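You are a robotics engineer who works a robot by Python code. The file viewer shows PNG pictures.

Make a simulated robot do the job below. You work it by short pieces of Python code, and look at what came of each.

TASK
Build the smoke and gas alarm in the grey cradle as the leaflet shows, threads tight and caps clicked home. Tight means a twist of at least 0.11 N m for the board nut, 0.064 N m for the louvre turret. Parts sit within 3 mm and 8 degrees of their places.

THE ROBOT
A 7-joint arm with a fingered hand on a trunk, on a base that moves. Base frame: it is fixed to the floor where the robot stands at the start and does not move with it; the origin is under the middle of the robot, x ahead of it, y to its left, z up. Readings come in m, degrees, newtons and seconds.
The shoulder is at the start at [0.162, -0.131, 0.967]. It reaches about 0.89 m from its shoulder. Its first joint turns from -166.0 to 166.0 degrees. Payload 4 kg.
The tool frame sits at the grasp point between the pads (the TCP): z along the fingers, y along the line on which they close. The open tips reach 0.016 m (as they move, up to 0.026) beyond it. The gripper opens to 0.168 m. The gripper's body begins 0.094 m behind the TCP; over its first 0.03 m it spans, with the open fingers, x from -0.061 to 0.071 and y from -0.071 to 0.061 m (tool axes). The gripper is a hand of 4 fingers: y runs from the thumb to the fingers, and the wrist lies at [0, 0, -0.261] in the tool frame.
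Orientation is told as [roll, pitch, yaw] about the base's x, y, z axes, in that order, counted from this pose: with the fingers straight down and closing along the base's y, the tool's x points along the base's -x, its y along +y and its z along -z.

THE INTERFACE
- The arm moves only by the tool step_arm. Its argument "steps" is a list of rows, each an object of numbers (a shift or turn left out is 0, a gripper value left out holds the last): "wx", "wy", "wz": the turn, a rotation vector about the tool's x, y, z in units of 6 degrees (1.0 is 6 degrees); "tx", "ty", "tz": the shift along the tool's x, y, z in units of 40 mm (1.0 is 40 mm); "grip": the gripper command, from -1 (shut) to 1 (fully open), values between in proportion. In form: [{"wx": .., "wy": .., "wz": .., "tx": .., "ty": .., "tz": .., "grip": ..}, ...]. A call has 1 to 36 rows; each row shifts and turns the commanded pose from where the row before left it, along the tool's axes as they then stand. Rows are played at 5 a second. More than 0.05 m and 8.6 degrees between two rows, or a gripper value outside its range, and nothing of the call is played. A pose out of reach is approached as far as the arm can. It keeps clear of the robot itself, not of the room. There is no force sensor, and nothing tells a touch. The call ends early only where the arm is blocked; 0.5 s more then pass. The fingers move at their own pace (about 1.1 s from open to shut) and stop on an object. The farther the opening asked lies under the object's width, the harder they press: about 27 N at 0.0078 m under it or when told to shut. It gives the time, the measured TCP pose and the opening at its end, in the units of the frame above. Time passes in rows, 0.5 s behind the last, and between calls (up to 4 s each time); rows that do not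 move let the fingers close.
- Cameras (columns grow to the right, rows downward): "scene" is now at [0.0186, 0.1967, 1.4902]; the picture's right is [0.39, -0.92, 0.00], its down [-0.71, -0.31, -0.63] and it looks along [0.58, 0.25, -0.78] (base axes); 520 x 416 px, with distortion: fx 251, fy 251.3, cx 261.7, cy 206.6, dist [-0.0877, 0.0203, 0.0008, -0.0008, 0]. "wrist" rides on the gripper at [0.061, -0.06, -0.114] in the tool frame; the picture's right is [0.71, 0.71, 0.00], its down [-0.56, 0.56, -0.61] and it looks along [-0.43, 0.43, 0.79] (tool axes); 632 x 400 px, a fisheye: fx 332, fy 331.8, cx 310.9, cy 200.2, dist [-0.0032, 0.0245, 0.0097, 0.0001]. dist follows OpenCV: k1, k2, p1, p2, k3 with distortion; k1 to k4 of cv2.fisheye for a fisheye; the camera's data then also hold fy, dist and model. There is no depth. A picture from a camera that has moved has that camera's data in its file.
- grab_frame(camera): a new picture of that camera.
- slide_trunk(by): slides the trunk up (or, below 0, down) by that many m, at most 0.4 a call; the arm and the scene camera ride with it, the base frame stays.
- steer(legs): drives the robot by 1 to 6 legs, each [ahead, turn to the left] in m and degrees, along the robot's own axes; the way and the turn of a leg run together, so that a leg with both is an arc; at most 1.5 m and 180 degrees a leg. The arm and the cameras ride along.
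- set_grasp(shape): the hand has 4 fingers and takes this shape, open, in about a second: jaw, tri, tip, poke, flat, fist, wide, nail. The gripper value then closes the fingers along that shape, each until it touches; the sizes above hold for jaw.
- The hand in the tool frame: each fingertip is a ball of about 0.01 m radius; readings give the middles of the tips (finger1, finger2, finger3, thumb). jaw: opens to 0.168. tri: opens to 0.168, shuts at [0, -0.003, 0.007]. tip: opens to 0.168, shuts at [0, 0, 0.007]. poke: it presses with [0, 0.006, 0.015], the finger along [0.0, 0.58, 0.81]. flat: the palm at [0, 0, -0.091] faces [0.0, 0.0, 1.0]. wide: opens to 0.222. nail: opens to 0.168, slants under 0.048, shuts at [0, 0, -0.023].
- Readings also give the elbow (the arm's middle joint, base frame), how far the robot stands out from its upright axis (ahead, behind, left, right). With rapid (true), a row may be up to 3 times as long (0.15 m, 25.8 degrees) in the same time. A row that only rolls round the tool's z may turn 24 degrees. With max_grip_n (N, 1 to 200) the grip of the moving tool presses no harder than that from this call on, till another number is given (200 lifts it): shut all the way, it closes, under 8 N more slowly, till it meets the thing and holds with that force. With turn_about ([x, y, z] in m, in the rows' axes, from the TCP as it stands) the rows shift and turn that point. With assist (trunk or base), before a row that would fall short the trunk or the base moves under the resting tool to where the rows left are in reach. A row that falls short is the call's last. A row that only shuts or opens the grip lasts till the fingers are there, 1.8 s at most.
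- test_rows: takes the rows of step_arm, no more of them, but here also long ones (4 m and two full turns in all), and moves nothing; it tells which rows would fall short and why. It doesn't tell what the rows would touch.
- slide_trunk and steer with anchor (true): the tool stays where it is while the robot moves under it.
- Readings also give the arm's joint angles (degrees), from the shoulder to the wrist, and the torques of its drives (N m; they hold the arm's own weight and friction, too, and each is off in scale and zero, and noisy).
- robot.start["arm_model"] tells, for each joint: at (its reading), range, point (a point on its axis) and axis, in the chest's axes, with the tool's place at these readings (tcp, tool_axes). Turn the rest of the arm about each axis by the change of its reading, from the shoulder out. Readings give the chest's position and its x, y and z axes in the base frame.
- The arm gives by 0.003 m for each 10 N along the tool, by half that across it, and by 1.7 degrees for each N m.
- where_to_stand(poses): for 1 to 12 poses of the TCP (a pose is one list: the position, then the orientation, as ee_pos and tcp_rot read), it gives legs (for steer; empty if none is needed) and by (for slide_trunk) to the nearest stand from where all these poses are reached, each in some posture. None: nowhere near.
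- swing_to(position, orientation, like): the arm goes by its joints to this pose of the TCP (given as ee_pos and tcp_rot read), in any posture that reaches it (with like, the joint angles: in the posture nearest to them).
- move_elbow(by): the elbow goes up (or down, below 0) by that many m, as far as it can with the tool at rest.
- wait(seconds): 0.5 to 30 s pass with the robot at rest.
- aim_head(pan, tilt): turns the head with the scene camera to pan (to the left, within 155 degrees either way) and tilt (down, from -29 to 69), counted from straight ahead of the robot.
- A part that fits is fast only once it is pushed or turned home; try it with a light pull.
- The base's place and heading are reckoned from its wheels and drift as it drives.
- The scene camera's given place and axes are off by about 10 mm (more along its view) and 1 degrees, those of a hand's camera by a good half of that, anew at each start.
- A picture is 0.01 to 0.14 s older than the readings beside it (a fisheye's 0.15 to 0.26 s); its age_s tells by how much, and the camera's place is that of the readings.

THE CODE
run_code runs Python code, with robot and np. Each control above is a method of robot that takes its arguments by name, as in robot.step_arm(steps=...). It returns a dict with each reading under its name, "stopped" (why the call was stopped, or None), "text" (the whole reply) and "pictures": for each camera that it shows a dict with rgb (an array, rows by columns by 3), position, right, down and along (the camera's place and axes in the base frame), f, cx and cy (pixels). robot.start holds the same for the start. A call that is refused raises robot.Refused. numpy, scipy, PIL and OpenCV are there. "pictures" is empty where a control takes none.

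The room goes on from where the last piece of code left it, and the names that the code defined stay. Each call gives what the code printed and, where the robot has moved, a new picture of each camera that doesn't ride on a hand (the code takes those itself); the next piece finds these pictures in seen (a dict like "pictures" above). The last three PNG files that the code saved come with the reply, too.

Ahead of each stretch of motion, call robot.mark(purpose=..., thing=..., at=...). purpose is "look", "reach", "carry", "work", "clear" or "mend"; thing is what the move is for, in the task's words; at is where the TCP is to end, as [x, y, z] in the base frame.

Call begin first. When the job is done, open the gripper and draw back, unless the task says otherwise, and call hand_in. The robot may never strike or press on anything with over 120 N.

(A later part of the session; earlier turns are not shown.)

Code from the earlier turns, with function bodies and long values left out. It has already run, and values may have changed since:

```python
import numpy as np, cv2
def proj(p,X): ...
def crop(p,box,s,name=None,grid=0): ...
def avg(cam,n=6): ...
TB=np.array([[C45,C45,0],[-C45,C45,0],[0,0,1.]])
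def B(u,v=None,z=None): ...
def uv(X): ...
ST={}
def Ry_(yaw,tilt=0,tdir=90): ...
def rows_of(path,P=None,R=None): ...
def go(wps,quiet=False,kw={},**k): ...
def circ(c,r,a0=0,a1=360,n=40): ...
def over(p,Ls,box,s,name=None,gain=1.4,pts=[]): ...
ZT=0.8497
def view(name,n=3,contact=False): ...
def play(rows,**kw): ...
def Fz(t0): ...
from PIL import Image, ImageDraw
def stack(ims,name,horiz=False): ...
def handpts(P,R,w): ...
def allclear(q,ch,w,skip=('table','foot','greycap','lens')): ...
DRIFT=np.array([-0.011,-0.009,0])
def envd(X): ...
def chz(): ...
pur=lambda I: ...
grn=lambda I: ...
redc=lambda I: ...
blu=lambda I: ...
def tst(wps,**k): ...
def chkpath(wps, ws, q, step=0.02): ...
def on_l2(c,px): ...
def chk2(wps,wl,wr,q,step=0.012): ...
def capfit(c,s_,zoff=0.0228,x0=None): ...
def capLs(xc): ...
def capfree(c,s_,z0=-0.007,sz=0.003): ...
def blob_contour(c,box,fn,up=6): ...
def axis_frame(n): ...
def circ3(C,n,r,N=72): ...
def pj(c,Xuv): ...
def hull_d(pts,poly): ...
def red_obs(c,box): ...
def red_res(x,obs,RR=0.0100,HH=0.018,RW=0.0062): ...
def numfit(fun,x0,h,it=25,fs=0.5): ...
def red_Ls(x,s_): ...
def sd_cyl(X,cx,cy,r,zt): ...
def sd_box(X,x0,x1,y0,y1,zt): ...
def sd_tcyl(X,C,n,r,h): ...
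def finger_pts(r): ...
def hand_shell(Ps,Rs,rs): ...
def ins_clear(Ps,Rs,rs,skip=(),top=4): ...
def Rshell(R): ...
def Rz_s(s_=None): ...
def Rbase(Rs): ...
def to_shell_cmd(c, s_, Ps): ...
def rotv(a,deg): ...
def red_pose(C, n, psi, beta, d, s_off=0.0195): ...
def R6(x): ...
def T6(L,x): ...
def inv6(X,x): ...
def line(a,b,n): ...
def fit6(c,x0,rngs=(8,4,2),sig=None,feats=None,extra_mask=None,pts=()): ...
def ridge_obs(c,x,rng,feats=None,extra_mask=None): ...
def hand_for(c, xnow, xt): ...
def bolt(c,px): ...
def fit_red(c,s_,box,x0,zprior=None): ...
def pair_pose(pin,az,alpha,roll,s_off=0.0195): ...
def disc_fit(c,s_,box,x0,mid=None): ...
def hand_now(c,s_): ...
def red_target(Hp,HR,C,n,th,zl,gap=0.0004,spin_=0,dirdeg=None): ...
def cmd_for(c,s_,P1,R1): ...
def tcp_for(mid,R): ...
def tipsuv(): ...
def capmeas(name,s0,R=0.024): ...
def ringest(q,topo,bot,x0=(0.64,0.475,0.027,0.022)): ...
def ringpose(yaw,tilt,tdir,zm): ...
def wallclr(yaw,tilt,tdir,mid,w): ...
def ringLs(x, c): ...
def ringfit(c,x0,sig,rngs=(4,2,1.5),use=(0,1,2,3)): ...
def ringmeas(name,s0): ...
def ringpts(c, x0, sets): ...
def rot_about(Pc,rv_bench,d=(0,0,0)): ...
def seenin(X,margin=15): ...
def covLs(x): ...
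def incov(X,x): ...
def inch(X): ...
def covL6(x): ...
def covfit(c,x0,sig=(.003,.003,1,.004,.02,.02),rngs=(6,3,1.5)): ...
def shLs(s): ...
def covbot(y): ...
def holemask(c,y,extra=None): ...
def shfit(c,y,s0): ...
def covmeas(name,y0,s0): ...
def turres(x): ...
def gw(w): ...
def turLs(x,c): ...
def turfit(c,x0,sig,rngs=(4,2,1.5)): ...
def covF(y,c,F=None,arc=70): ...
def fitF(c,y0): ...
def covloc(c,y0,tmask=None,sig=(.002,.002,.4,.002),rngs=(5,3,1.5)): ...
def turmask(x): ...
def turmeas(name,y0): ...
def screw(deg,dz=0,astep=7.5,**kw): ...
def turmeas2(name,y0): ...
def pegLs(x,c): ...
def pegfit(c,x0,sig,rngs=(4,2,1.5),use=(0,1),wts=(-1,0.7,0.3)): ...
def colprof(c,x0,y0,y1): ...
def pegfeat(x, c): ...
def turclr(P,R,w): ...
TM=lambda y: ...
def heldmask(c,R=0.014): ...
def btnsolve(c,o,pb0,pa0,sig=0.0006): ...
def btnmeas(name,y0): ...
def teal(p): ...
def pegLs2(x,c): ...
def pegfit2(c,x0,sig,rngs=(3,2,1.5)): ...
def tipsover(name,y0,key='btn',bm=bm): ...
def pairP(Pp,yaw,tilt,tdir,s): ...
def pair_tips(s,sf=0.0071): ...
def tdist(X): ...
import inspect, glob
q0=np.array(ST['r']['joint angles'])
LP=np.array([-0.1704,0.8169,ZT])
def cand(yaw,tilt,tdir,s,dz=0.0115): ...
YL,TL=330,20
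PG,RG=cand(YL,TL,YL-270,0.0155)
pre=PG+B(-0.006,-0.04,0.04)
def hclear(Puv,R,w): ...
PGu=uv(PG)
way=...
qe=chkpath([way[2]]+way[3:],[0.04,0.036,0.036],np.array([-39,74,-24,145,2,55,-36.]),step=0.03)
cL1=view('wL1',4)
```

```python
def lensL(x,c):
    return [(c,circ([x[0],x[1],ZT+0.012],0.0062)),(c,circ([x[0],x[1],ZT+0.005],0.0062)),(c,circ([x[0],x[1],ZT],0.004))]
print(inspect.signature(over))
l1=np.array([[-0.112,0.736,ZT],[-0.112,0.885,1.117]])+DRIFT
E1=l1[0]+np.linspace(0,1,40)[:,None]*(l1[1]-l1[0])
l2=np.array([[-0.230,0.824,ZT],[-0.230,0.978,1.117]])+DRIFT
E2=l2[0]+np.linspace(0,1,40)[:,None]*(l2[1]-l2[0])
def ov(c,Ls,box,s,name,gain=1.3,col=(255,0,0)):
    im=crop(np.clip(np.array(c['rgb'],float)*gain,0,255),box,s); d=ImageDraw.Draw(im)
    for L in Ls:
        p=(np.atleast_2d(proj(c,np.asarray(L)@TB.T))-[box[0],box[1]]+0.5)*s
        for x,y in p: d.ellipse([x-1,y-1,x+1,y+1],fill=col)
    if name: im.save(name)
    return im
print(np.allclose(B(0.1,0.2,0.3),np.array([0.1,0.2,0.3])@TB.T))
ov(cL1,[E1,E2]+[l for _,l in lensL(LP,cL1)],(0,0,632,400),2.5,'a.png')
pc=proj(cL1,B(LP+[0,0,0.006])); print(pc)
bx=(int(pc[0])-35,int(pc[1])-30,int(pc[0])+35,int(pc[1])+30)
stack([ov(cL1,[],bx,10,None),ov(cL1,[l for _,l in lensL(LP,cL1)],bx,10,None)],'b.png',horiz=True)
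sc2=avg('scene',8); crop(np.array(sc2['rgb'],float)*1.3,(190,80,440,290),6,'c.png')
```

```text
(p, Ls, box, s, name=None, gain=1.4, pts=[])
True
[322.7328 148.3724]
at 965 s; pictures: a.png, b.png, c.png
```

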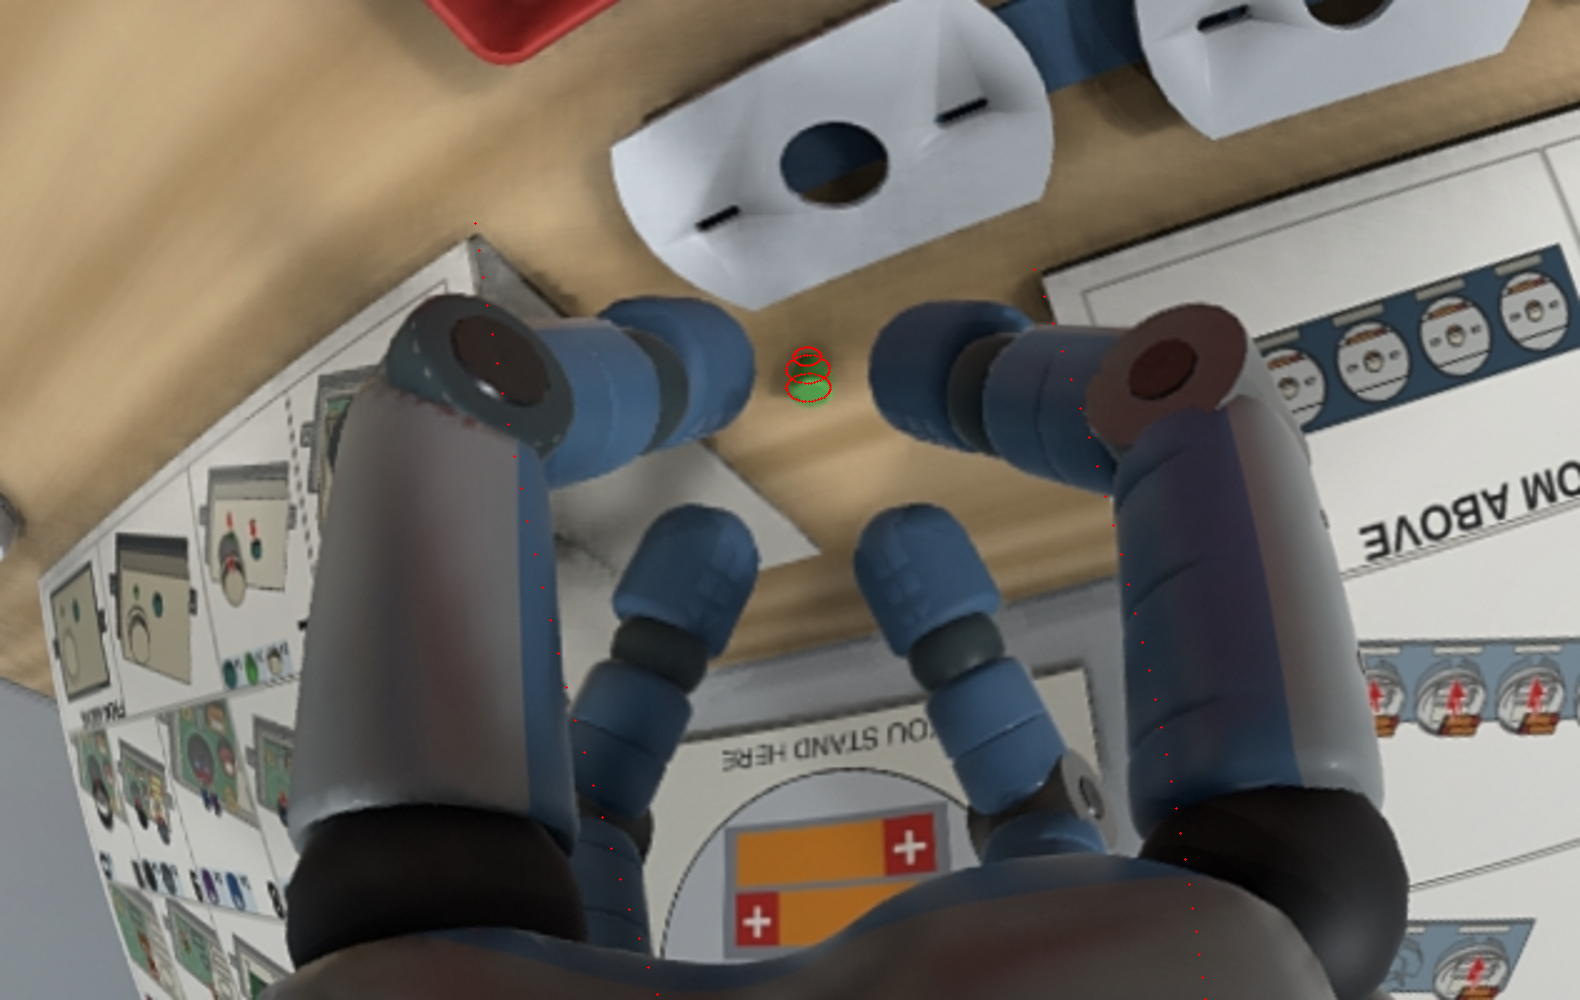

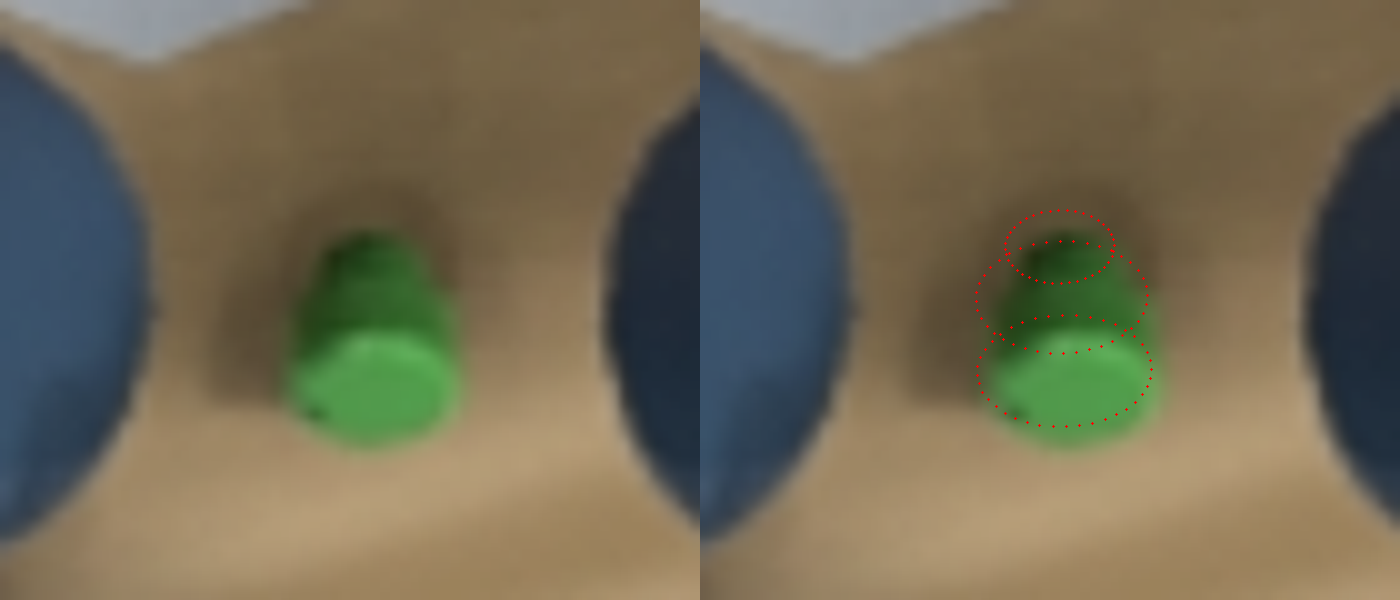

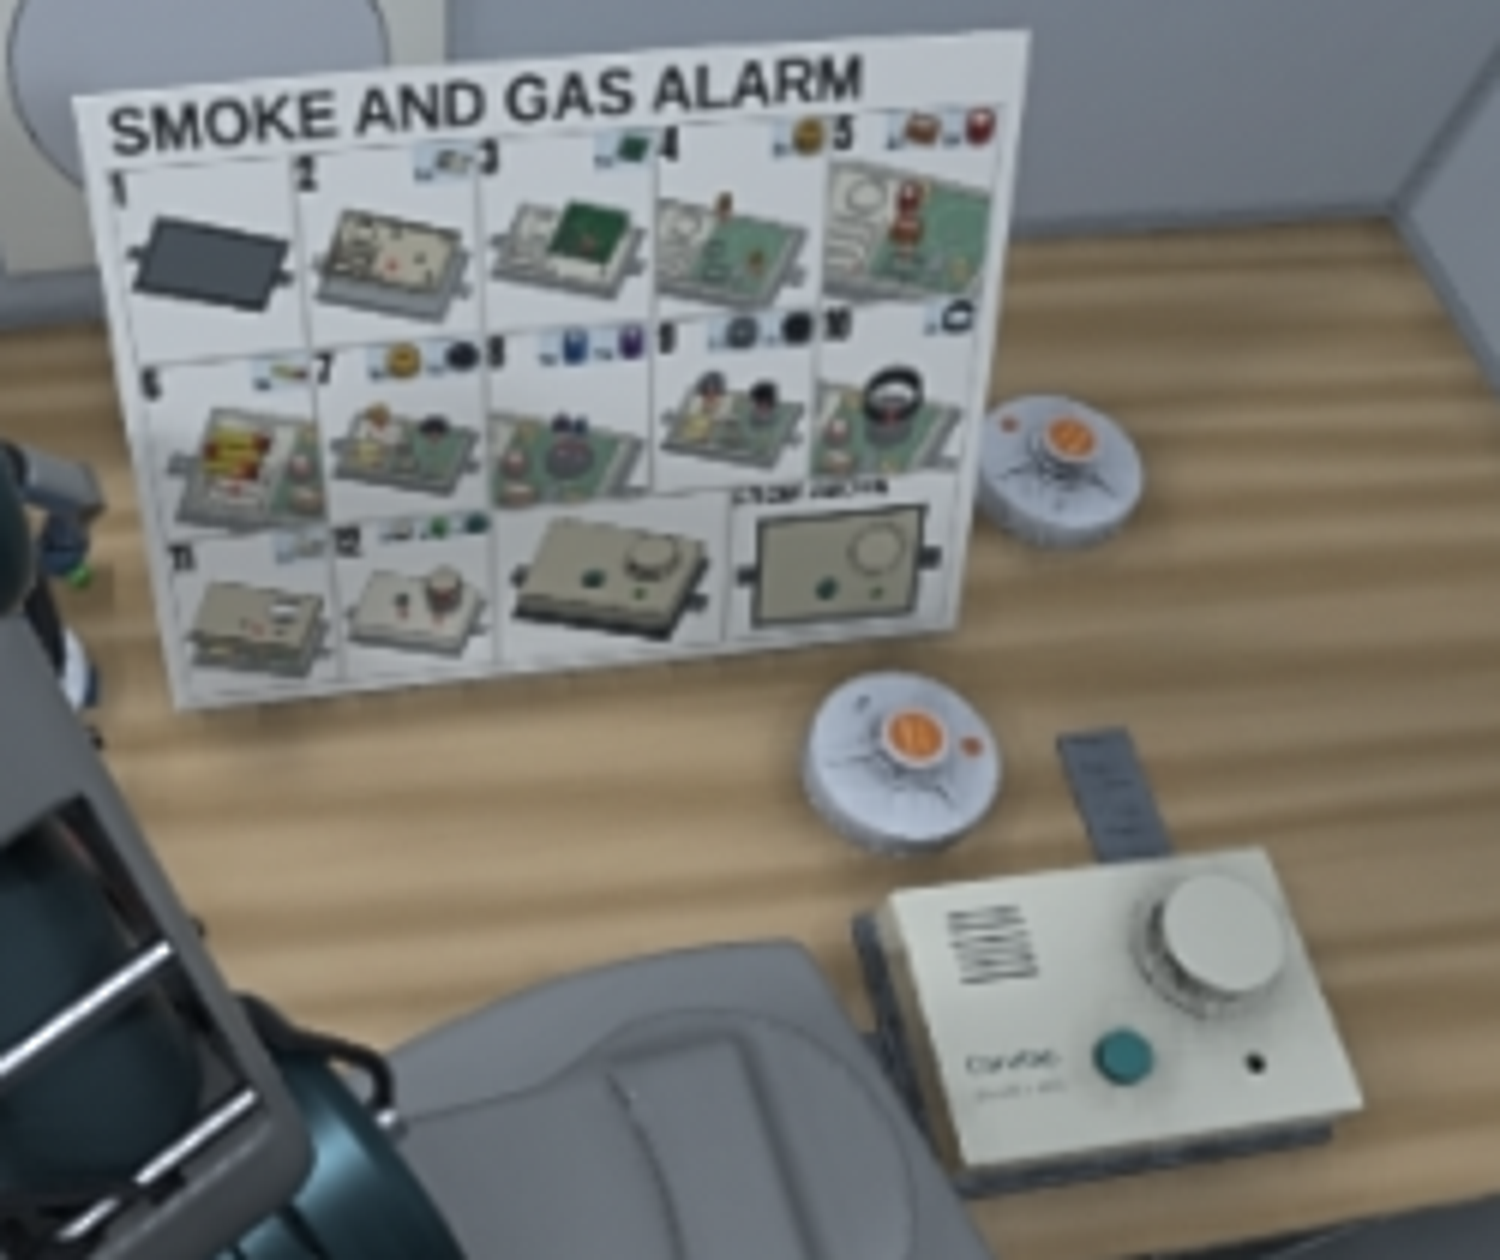

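```python
def green(c):
    a=np.array(c['rgb'],float); s=a.sum(2)+15
    return (2*a[...,1]-a[...,0]-a[...,2])/s
def lens_sil(x,c,ss=6,box=None):
    """x: u,v,zbottom,Rh,H,hh,Rs,tu,tv -> coverage picture of the lens's outline"""
    ax=np.array([np.tan(np.radians(x[7])),np.tan(np.radians(x[8])),1.]);ax/=np.linalg.norm(ax)
    e1=np.cross([0,1,0],ax);e1/=np.linalg.norm(e1);e2=np.cross(ax,e1)
    a=np.linspace(0,2*np.pi,48,endpoint=False);ring=np.cos(a)[:,None]*e1+np.sin(a)[:,None]*e2
    top=np.array([x[0],x[1],x[2]+x[4]])
    m=np.zeros(((box[3]-box[1])*ss,(box[2]-box[0])*ss),np.uint8)
    polys=[]
    for R_,d0,d1 in ((x[3],0,x[5]),(x[6],x[5],x[4])):
        pts=np.r_[top-ax*d0+ring*R_,top-ax*d1+ring*R_]
        p=(proj(c,pts@TB.T)-[box[0],box[1]]+0.5)*ss-0.5
        h=cv2.convexHull(p.astype(np.float32)); polys.append(h)
        cv2.fillConvexPoly(m,np.round(h*16).astype(np.int32),255,cv2.LINE_AA,4)
    return cv2.resize(m.astype(np.float32)/255,(box[2]-box[0],box[3]-box[1]),interpolation=cv2.INTER_AREA)
def lens_rings(x):
    ax=np.array([np.tan(np.radians(x[7])),np.tan(np.radians(x[8])),1.]);ax/=np.linalg.norm(ax)
    e1=np.cross([0,1,0],ax);e1/=np.linalg.norm(e1);e2=np.cross(ax,e1)
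    a=np.linspace(0,2*np.pi,48,endpoint=False);ring=np.cos(a)[:,None]*e1+np.sin(a)[:,None]*e2
    top=np.array([x[0],x[1],x[2]+x[4]])
    return [top+ring*x[3],top-ax*x[5]+ring*x[3],top-ax*x[4]+ring*x[6]]
from scipy.optimize import least_squares
def lensfit(cs,x0,sig,half=28,lo=0.08,hi=0.33):
    x0=np.array(x0,float);sig=np.array(sig,float);fr=sig>0;D_=[]
    for c in cs:
        pc=proj(c,B(x0[0],x0[1],x0[2]+0.006));box=(int(pc[0])-half,int(pc[1])-half,int(pc[0])+half,int(pc[1])+half)
        g=np.clip((green(c)[box[1]:box[3],box[0]:box[2]]-lo)/(hi-lo),0,1)
        w=(c['mask'][box[1]:box[3],box[0]:box[2]]>0)|(g>0.7)
        D_.append((c,box,cv2.GaussianBlur(g,(0,0),0.8),w))
    def res(p):
        x=x0.copy();x[fr]+=p*sig[fr]
        return np.concatenate([((cv2.GaussianBlur(lens_sil(x,c,6,box),(0,0),1.1)-g)*w).ravel()*2 for c,box,g,w in D_]+[p])
    def jac(p):
        J=[]
        for i in range(len(p)):
            d=np.zeros(len(p));d[i]=0.1;J.append((res(p+d)-res(p-d))/0.2)
        return np.array(J).T
    s=least_squares(res,np.zeros(fr.sum()),jac);x=x0.copy();x[fr]+=s.x*sig[fr]
    print('lens',np.round(x[:3],4),np.round(x[3:7]*1000,1),np.round(x[7:],1),'cost',round(s.cost,1));return x
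g=green(cL1);print(np.round(g[138:166:2,312:336:2],2))
xl=lensfit([cL1],[LP[0],LP[1],ZT,0.0062,0.012,0.007,0.004,0,0],[.003,.003,0,.001,.001,.002,.001,0,0])
stack([ov(cL1,[],bx,10,None),ov(cL1,lens_rings(xl),bx,10,None)],'b.png',horiz=True)
```

```text
[[0.04 0.04 0.04 0.04 0.04 0.05 0.04 0.04 0.04 0.03 0.04 0.04]
 [0.04 0.04 0.04 0.04 0.04 0.08 0.1  0.08 0.05 0.03 0.03 0.04]
 [0.04 0.04 0.04 0.07 0.17 0.36 0.41 0.32 0.17 0.06 0.03 0.03]
 [0.04 0.04 0.04 0.13 0.44 0.51 0.5  0.48 0.31 0.11 0.03 0.03]
 [0.03 0.04 0.07 0.24 0.47 0.45 0.46 0.48 0.42 0.23 0.07 0.03]
 [0.03 0.04 0.16 0.39 0.48 0.48 0.48 0.5  0.48 0.38 0.16 0.04]
 [0.04 0.07 0.24 0.47 0.56 0.58 0.53 0.55 0.54 0.47 0.21 0.04]
 [0.03 0.08 0.27 0.5  0.46 0.39 0.42 0.43 0.46 0.48 0.25 0.05]
 [0.03 0.09 0.31 0.46 0.44 0.44 0.47 0.48 0.47 0.45 0.28 0.06]
 [0.03 0.1  0.32 0.42 0.45 0.45 0.45 0.46 0.47 0.47 0.28 0.07]
 [0.03 0.06 0.22 0.42 0.44 0.46 0.46 0.46 0.46 0.42 0.21 0.06]
 [0.03 0.03 0.08 0.23 0.37 0.42 0.43 0.41 0.38 0.23 0.09 0.03]
 [0.03 0.02 0.03 0.06 0.13 0.2  0.22 0.17 0.11 0.06 0.03 0.02]
 [0.02 0.02 0.02 0.02 0.03 0.04 0.04 0.03 0.03 0.02 0.03 0.03]]
lens [-0.17    0.8194  0.8497] [ 6.1 11.8  6.4  3.8] [0. 0.] cost 1.6
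at 965 s; pictures: b.png
```

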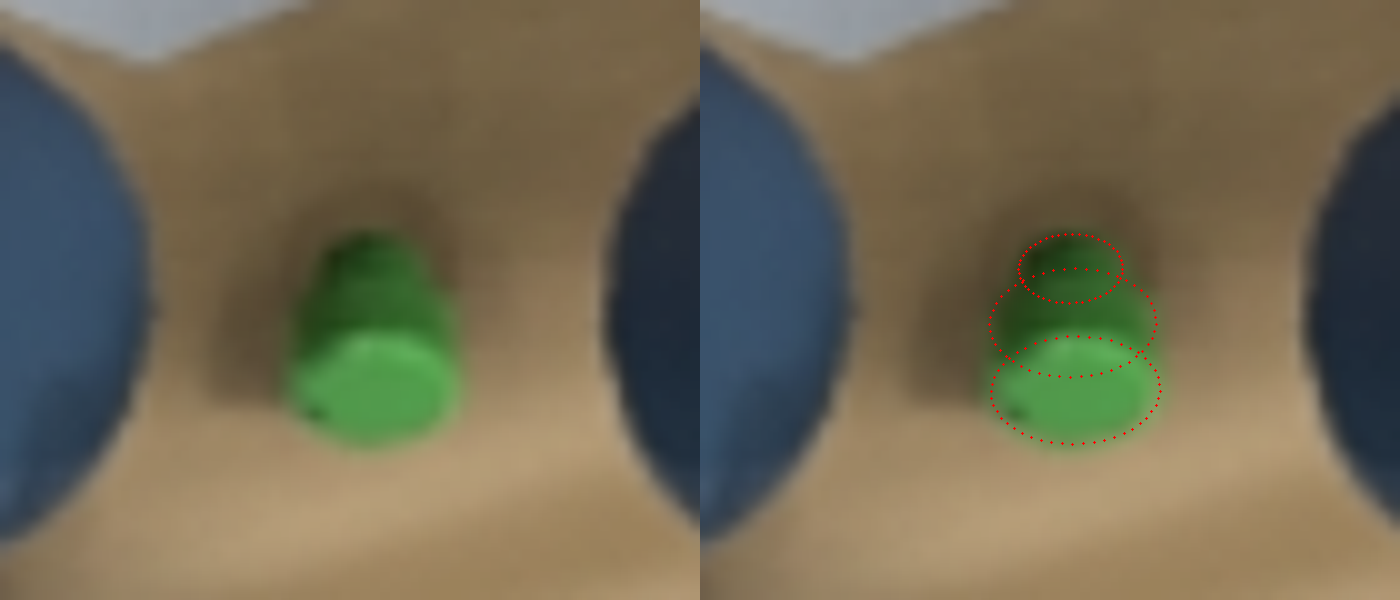

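```python
LP=np.array([-0.1701,0.819,ZT])
PG,RG=cand(330,20,60,0.0155); PGu=uv(PG); print(PGu)
bias=np.array([-0.001,-0.001,0.0015])
W=[(-0.198,0.79,0.922),(-0.194,0.810,0.905),(-0.185,0.824,0.899),(-0.172,0.831,0.894),(-0.167,0.8305,0.886)]
prev=uv(ST['P'])
for w_ in W:
    for t in (0.5,1): 
        p=prev+(np.array(w_)-prev)*t; print(np.round(p,4),np.round(hclear(p,RG,0.036),1))
    prev=np.array(w_)
way=[dict(P=B(np.array(w_)+bias),R=RG,step=s_) for w_,s_ in zip(W,(0.018,0.014,0.010,0.008,0.005))]
r=go(way,blend=0.006,kw=dict(settle=2))
cL2=view('wL2',4)
xl=lensfit([cL2],[LP[0],LP[1],ZT,0.0062,0.012,0.0065,0.0039,0,0],[.003,.003,0,.001,.001,.002,.001,0,0])
pc=proj(cL2,B(LP+[0,0,0.006]));bx=(int(pc[0])-70,int(pc[1])-50,int(pc[0])+70,int(pc[1])+70)
ov(cL2,[E1,E2],(0,0,632,400),2.5,'a.png')
ov(cL2,lens_rings(xl),bx,9,'b.png')
```

```text
[-0.164   0.8295  0.8731]
[-0.1963  0.7785  0.9278] [15.1 47.8 63.8 59.3]
[-0.198  0.79   0.922] [12.  35.6 52.9 50.3]
[-0.196   0.8     0.9135] [10.  25.7 42.2 40.2]
[-0.194  0.81   0.905] [12.9 18.  32.9 30.3]
[-0.1895  0.817   0.902 ] [13.8 18.4 32.  22.6]
[-0.185  0.824  0.899] [14.7 19.8 32.5 15.6]
[-0.1785  0.8275  0.8965] [12.  21.  35.  11.5]
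[-0.172  0.831  0.894] [ 9.2 22.1 34.2  8.6]
[-0.1695  0.8308  0.89  ] [ 8.3 22.6 29.5  5.6]
[-0.167   0.8305  0.886 ] [ 7.3 22.9 24.8  3.5]
t 967.3 uvz [-0.1679  0.8331  0.8862] rot [14.6, -14.1, -31.9] w 0.0365 wide stop None
  q [-68.8, 62.8, 24.4, 117.0, 17.8, 25.2, -0.5] tq [0.51, 0.15, -13.09, -3.98, 0.54, -0.37, -0.01] chestz 1.1067 base [0.0956 0.3656] 62.7
  err uvz mm [ 0.1  3.6 -1.3] deg [ 0.18 -0.06 -0.08]
lens [-0.1707  0.8183  0.8497] [ 6.1 11.5  6.4  3.9] [0. 0.] cost 3.2
at 967 s; pictures: scene, a.png, b.png
```

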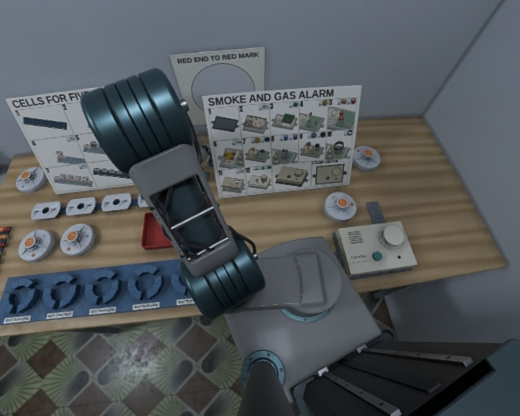

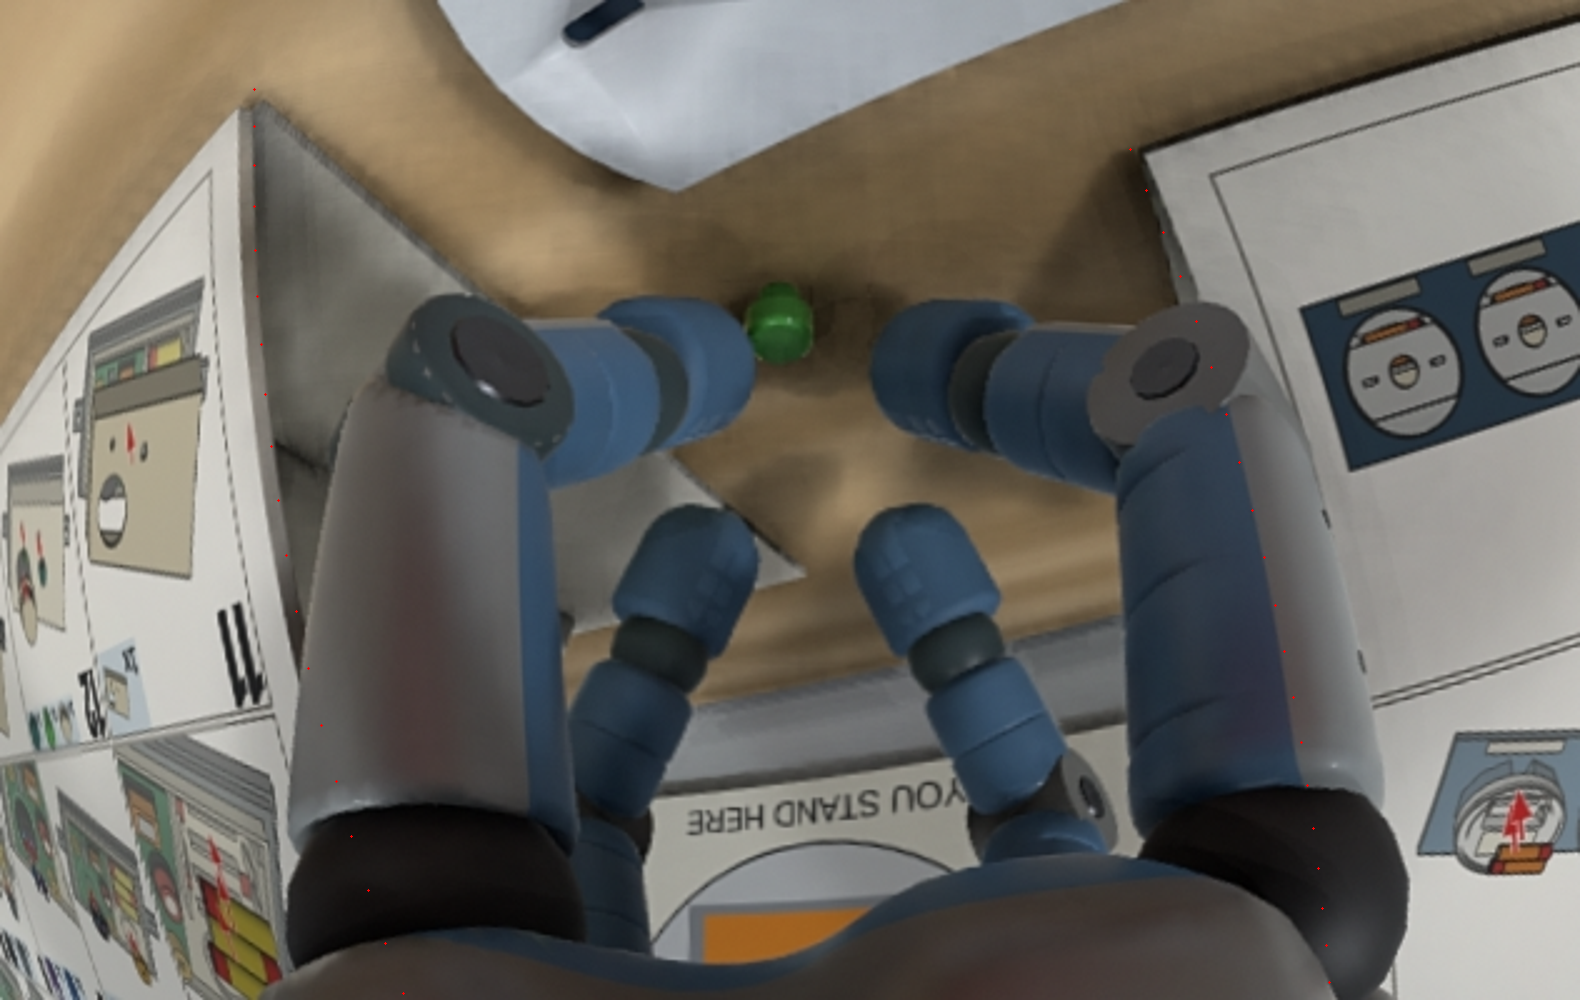

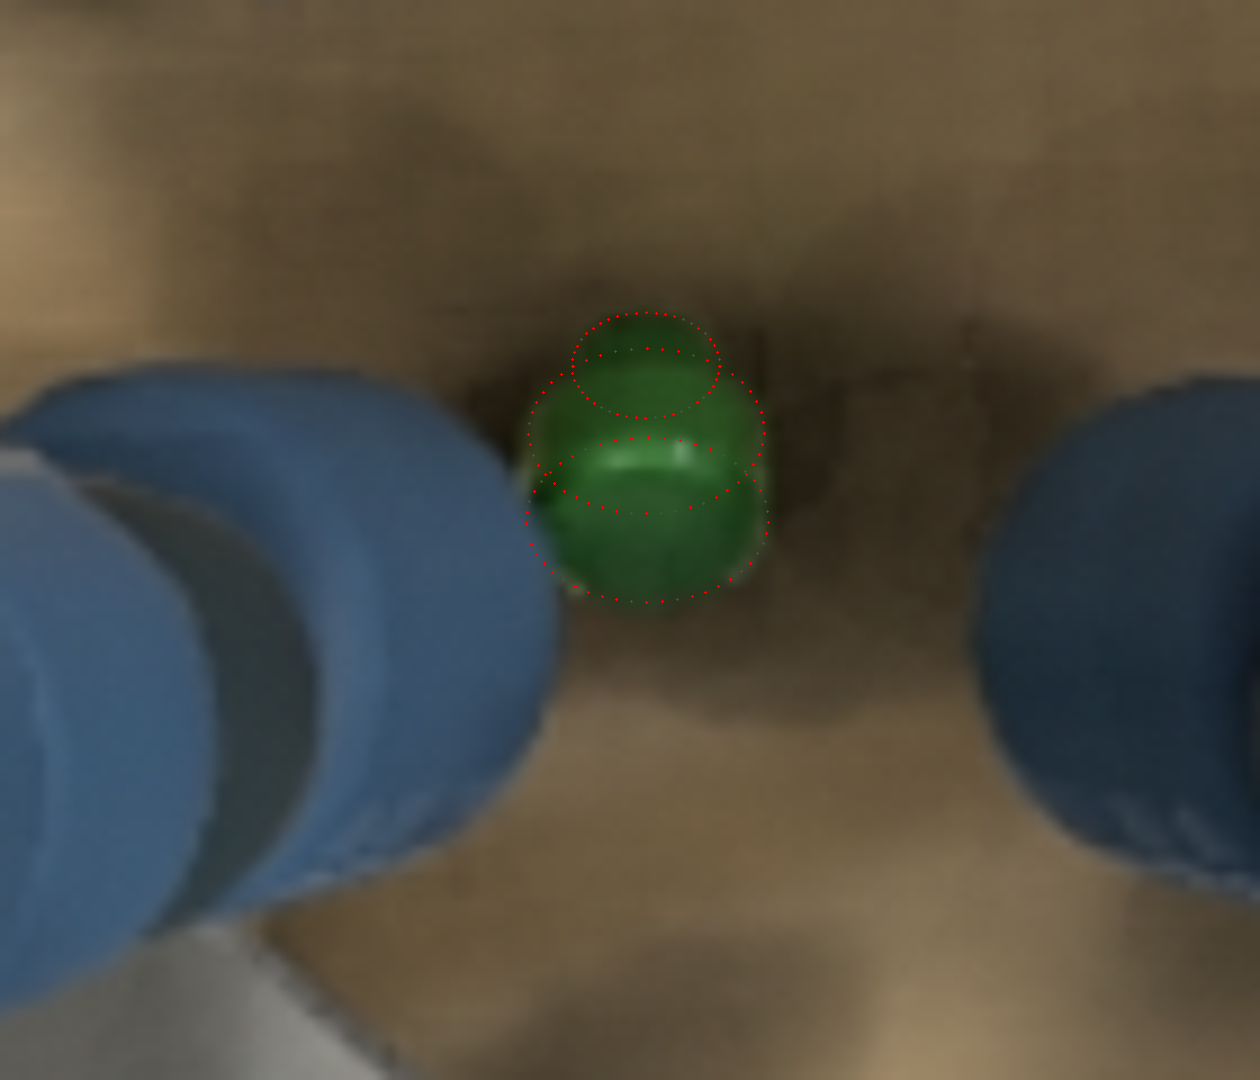

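```python
def tipsb(c): return np.array([uv(c['tP']+c['tR']@np.array(t)) for t in c['tips']])
print(np.round(tipsb(cL2),4), np.round(cL2['tips'],4))
def ballring(c,X,r,n=60):
    o=uv(np.array(c['position']));d=X-o;L=np.linalg.norm(d);d/=L;e1=np.cross(d,[0,0,1]);e1/=np.linalg.norm(e1);e2=np.cross(d,e1)
    rr=r*np.sqrt(1-(r/L)**2);a=np.linspace(0,2*np.pi,n,endpoint=False)
    return X-d*r*r/L+rr*(np.cos(a)[:,None]*e1+np.sin(a)[:,None]*e2)
T=tipsb(cL2)
ov(cL2,[ballring(cL2,t,0.01) for t in T]+lens_rings(xl),(230,100,430,290),7,'b.png',gain=1.6)
# lateral position of the inner edges of the two near tips
from scipy.ndimage import map_coordinates
def inner_edges(c,rows=range(140,156)):
    a=np.array(c['rgb'],float);b=(a[...,2]-a[...,0])/(a.sum(2)+15)
    out=[]
    for y in rows:
        l=b[y,280:326];r_=b[y,325:375]
        i=np.where(l>0.05)[0].max();j=np.where(r_>0.05)[0].min()
        out.append((y,280+i+(l[i]-0.05)/(l[i]-l[i+1]),325+j-(r_[j]-0.05)/(r_[j]-r_[j-1])))
    return np.array(out)
ie=inner_edges(cL1);print(np.round(ie[::2],1))
for t in T[[0,3]]:
    p=proj(cL2,ballring(cL2,t,0.01)@TB.T);print(np.round([p[:,0].min(),p[:,0].max(),p[:,1].mean()],1))
```

```text
[[-0.1936  0.8291  0.8723]
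 [-0.1749  0.8609  0.8864]
 [-0.1417  0.841   0.8859]
 [-0.1592  0.8091  0.8728]] [[ 0.0281  0.0001  0.008 ]
 [ 0.      0.0278  0.0074]
 [-0.0268  0.      0.0077]
 [-0.0001 -0.028   0.0074]]
[[140.  300.5 349.4]
 [142.  300.7 348.8]
 [144.  300.8 348.7]
 [146.  300.9 348.5]
 [148.  301.  348. ]
 [150.  300.8 347.9]
 [152.  300.4 348.2]
 [154.  299.8 348.7]]
[346.7 392.4 151.4]
[254.5 300.9 152. ]
at 967 s; pictures: b.png
```

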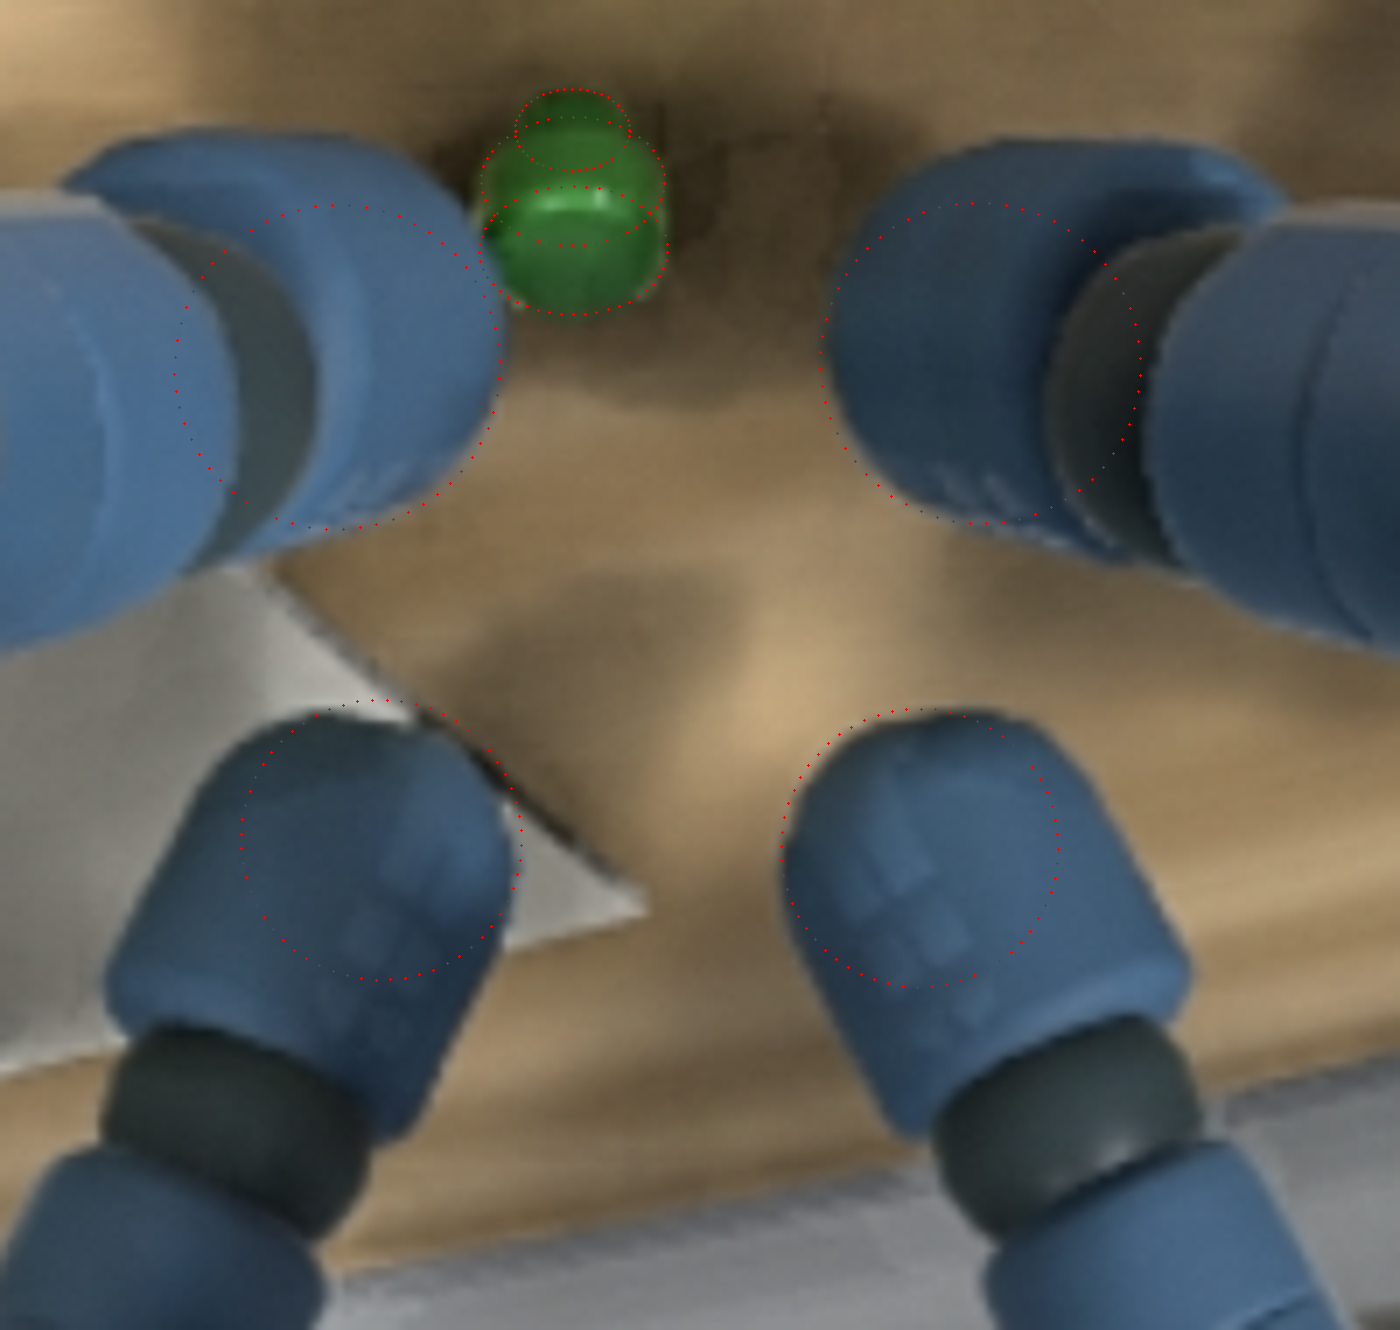

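```python
LP=np.array([xl[0],xl[1],ZT])
lat=np.array([np.cos(np.radians(-30)),np.sin(np.radians(-30)),0]);alo=np.array([0.5,0.866,0])
PG,_=pairP(LP+[0,0,0.0108]+lat*0.0003,330,20,60,0.0153); PGu=uv(PG)
d=PGu+[0,0,0.0035]-uv(ST['P']);print(np.round(d*1000,1))
c0=ST['cP'].copy()
way=[dict(P=c0+B(d*[0.8,0.8,0.25]),R=ST['cR'],step=0.004),dict(P=c0+B(d),R=ST['cR'],step=0.004)]
r=go(way,blend=0.002,kw=dict(settle=2))
def lenslook(name,x0=None,sig=None,box=(255,105,395,215)):
    c=view(name,4)
    x=lensfit([c],[LP[0],LP[1],ZT,0.0061,0.0116,0.0064,0.0039,0,0] if x0 is None else x0,[.003,.003,0,0,0,0,0,0,0] if sig is None else sig)
    T=tipsb(c);m=(T[0]+T[3])/2;top=np.array([x[0],x[1],x[2]+x[4]]);e=T[3]-T[0];s=np.linalg.norm(e)/2;e/=2*s;al=np.cross([0,0,1],e)
    print('lens top - pair middle: lat %.1f along %.1f up %.1f | s %.1f tips z'%((top-m)@e*1000,(top-m)@al*1000,(top-m)[2]*1000,s*1000),np.round(T[[0,3],2],4))
    stack([ov(c,[],box,6,None,gain=1.8),ov(c,[ballring(c,t,0.0097) for t in T[[0,3]]]+lens_rings(x),box,6,None,gain=1.8)],'b.png',horiz=True)
    return c,x
cL3,xl3=lenslook('wL3')
tq0=np.array(ST['r']['joint torques'])
print(allclear(np.array(ST['r']['joint angles']),None,0.036))
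```

```text
[  3.4  -4.6 -10.4]
t 969.0 uvz [-0.1646  0.8277  0.8754] rot [14.6, -14.1, -31.9] w 0.0365 wide stop None
  q [-69.1, 63.3, 25.4, 118.5, 17.4, 22.8, 0.1] tq [0.09, -0.03, -13.12, -4.1, 0.6, -0.29, -0.01] chestz 1.1067 base [0.0956 0.3656] 62.7
  err uvz mm [ 0.   2.9 -1.7] deg [ 0.18 -0.06 -0.08]
lens [-0.1703  0.8178  0.8497] [ 6.1 11.6  6.4  3.9] [0. 0.] cost 16.9
lens top - pair middle: lat -0.6 along 5.8 up -1.5 | s 19.9 tips z [0.8626 0.8631]
{'l1': (7.2, 'fing'), 'l2': (22.1, 'fing'), 'wall': (126.3, 'fing'), 'rwall': (800.2, 'fore'), 'rib': (63.2, 'fing')}
at 969 s; pictures: scene, b.png
```

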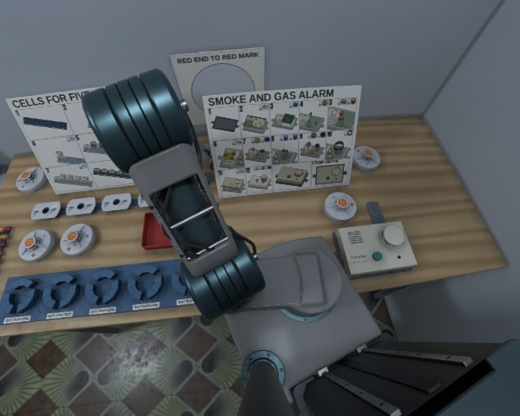

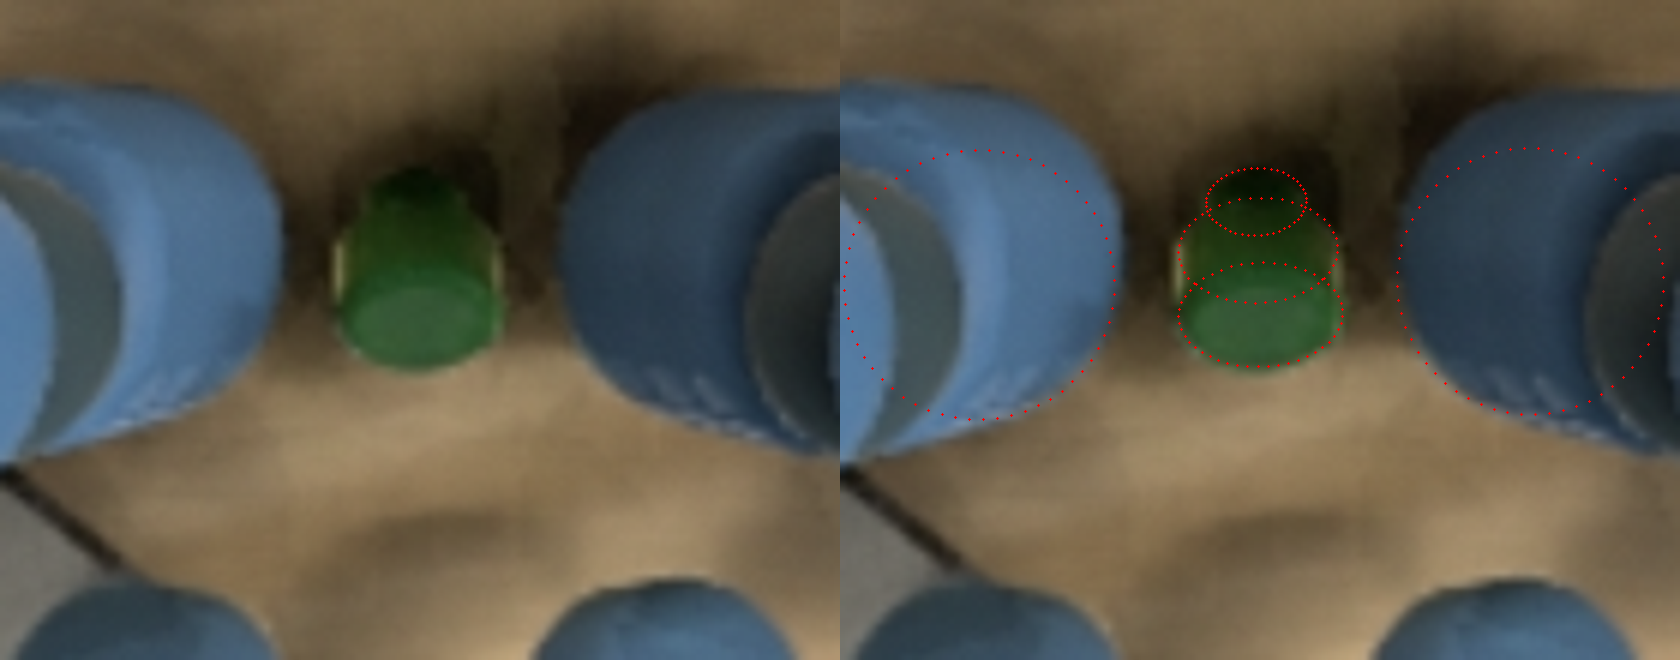

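```python
c0=ST['cP'].copy()
r=go([dict(P=c0+B(alo*0.0014+[0,0,-0.0028]),R=ST['cR'],g=gw(0.030),step=0.0015)],kw=dict(settle=2,max_grip_n=3))
print(Fz(tq0))
cL4,xl4=lenslook('wL4')
```

```text
t 970.7 uvz [-0.1645  0.8287  0.874 ] rot [14.6, -14.0, -31.9] w 0.0323 wide stop None
  q [-68.8, 63.3, 25.7, 118.5, 17.3, 22.5, 0.0] tq [0.32, 0.11, -12.2, -3.42, 0.54, -0.15, 0.0] chestz 1.1067 base [0.0956 0.3656] 62.7
  err uvz mm [-0.6  2.6 -0.3] deg [ 0.16  0.03 -0.08]
[-0.4 -0.1  2.4]
lens [-0.1711  0.8176  0.8497] [ 6.1 11.6  6.4  3.9] [0. 0.] cost 24.1
lens top - pair middle: lat -1.7 along 2.9 up -1.7 | s 17.1 tips z [0.8636 0.8624]
at 971 s; pictures: scene, b.png
```

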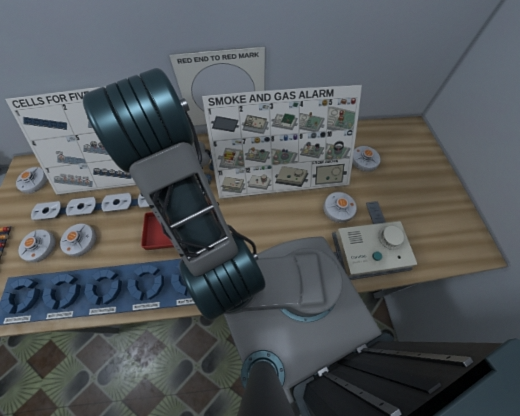

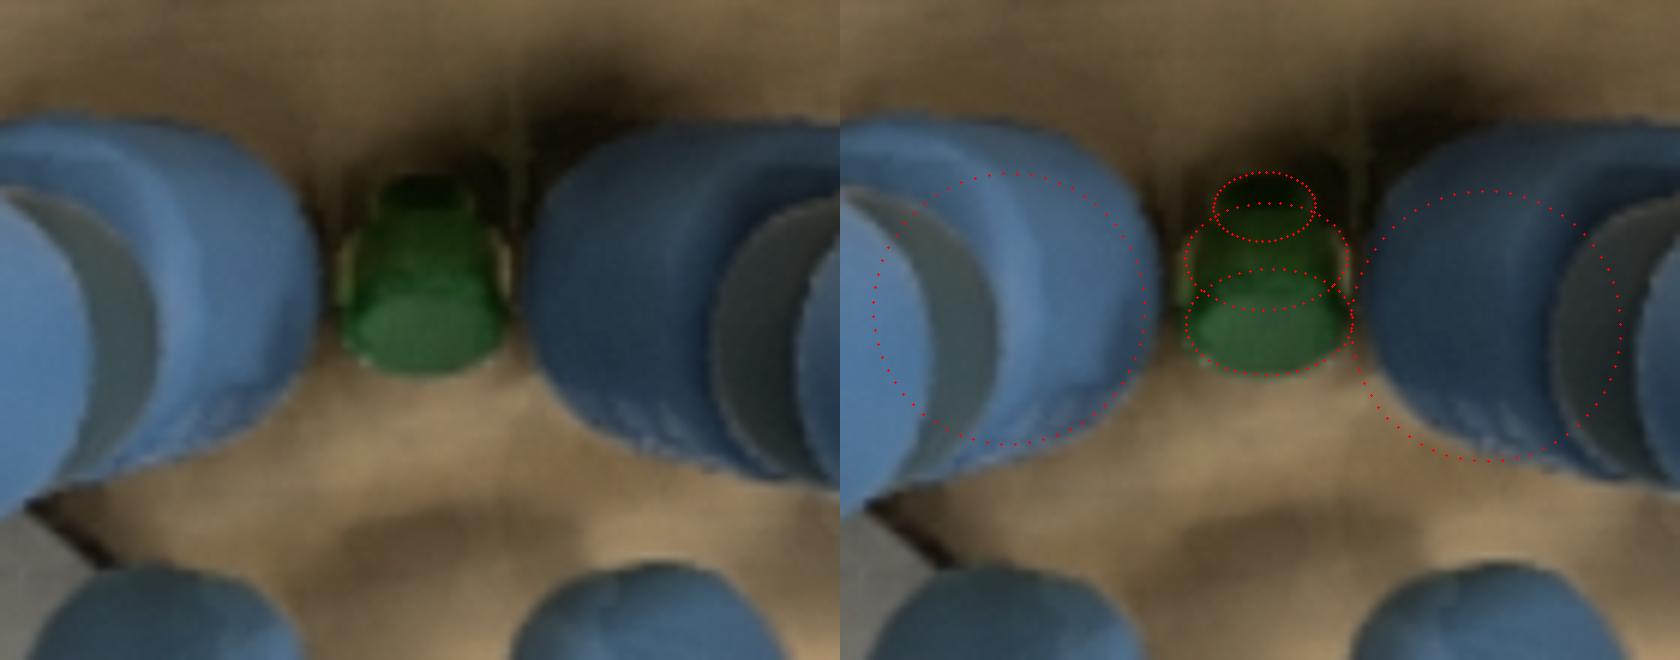

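```python
c0=ST['cP'].copy();R0=ST['cR'].copy()
path=[(c0+B(alo*0.0013),R0,gw(0.030)),(c0+B(alo*0.0013),R0,gw(0.030))]+[(c0+B(alo*0.0013),R0,-1.)]*6
r=play(rows_of(path),max_grip_n=2)
print(Fz(tq0),r['grip_width'])
cL5,xl5=lenslook('wL5',sig=[.003,.003,0,0,0,0,0,0,0])
```

```text
t 972.8 q7 -0.1 P [-0.1631  0.83    0.8726] err [ 0.2  2.8 -1.7] tq [0.23, 0.07, -12.57, -3.88, 0.65, -0.32, -0.01] tips [[19, -1, 6], [0, 10, 6], [-10, 0, 7], [0, -19, 6]]
[-0.3 -0.5  1.5] 0.0142
lens [-0.1715  0.8209  0.8497] [ 6.1 11.6  6.4  3.9] [0. 0.] cost 23.4
lens top - pair middle: lat -1.8 along -1.1 up -1.5 | s 13.4 tips z [0.8629 0.8626]
at 973 s; pictures: scene, b.png
```

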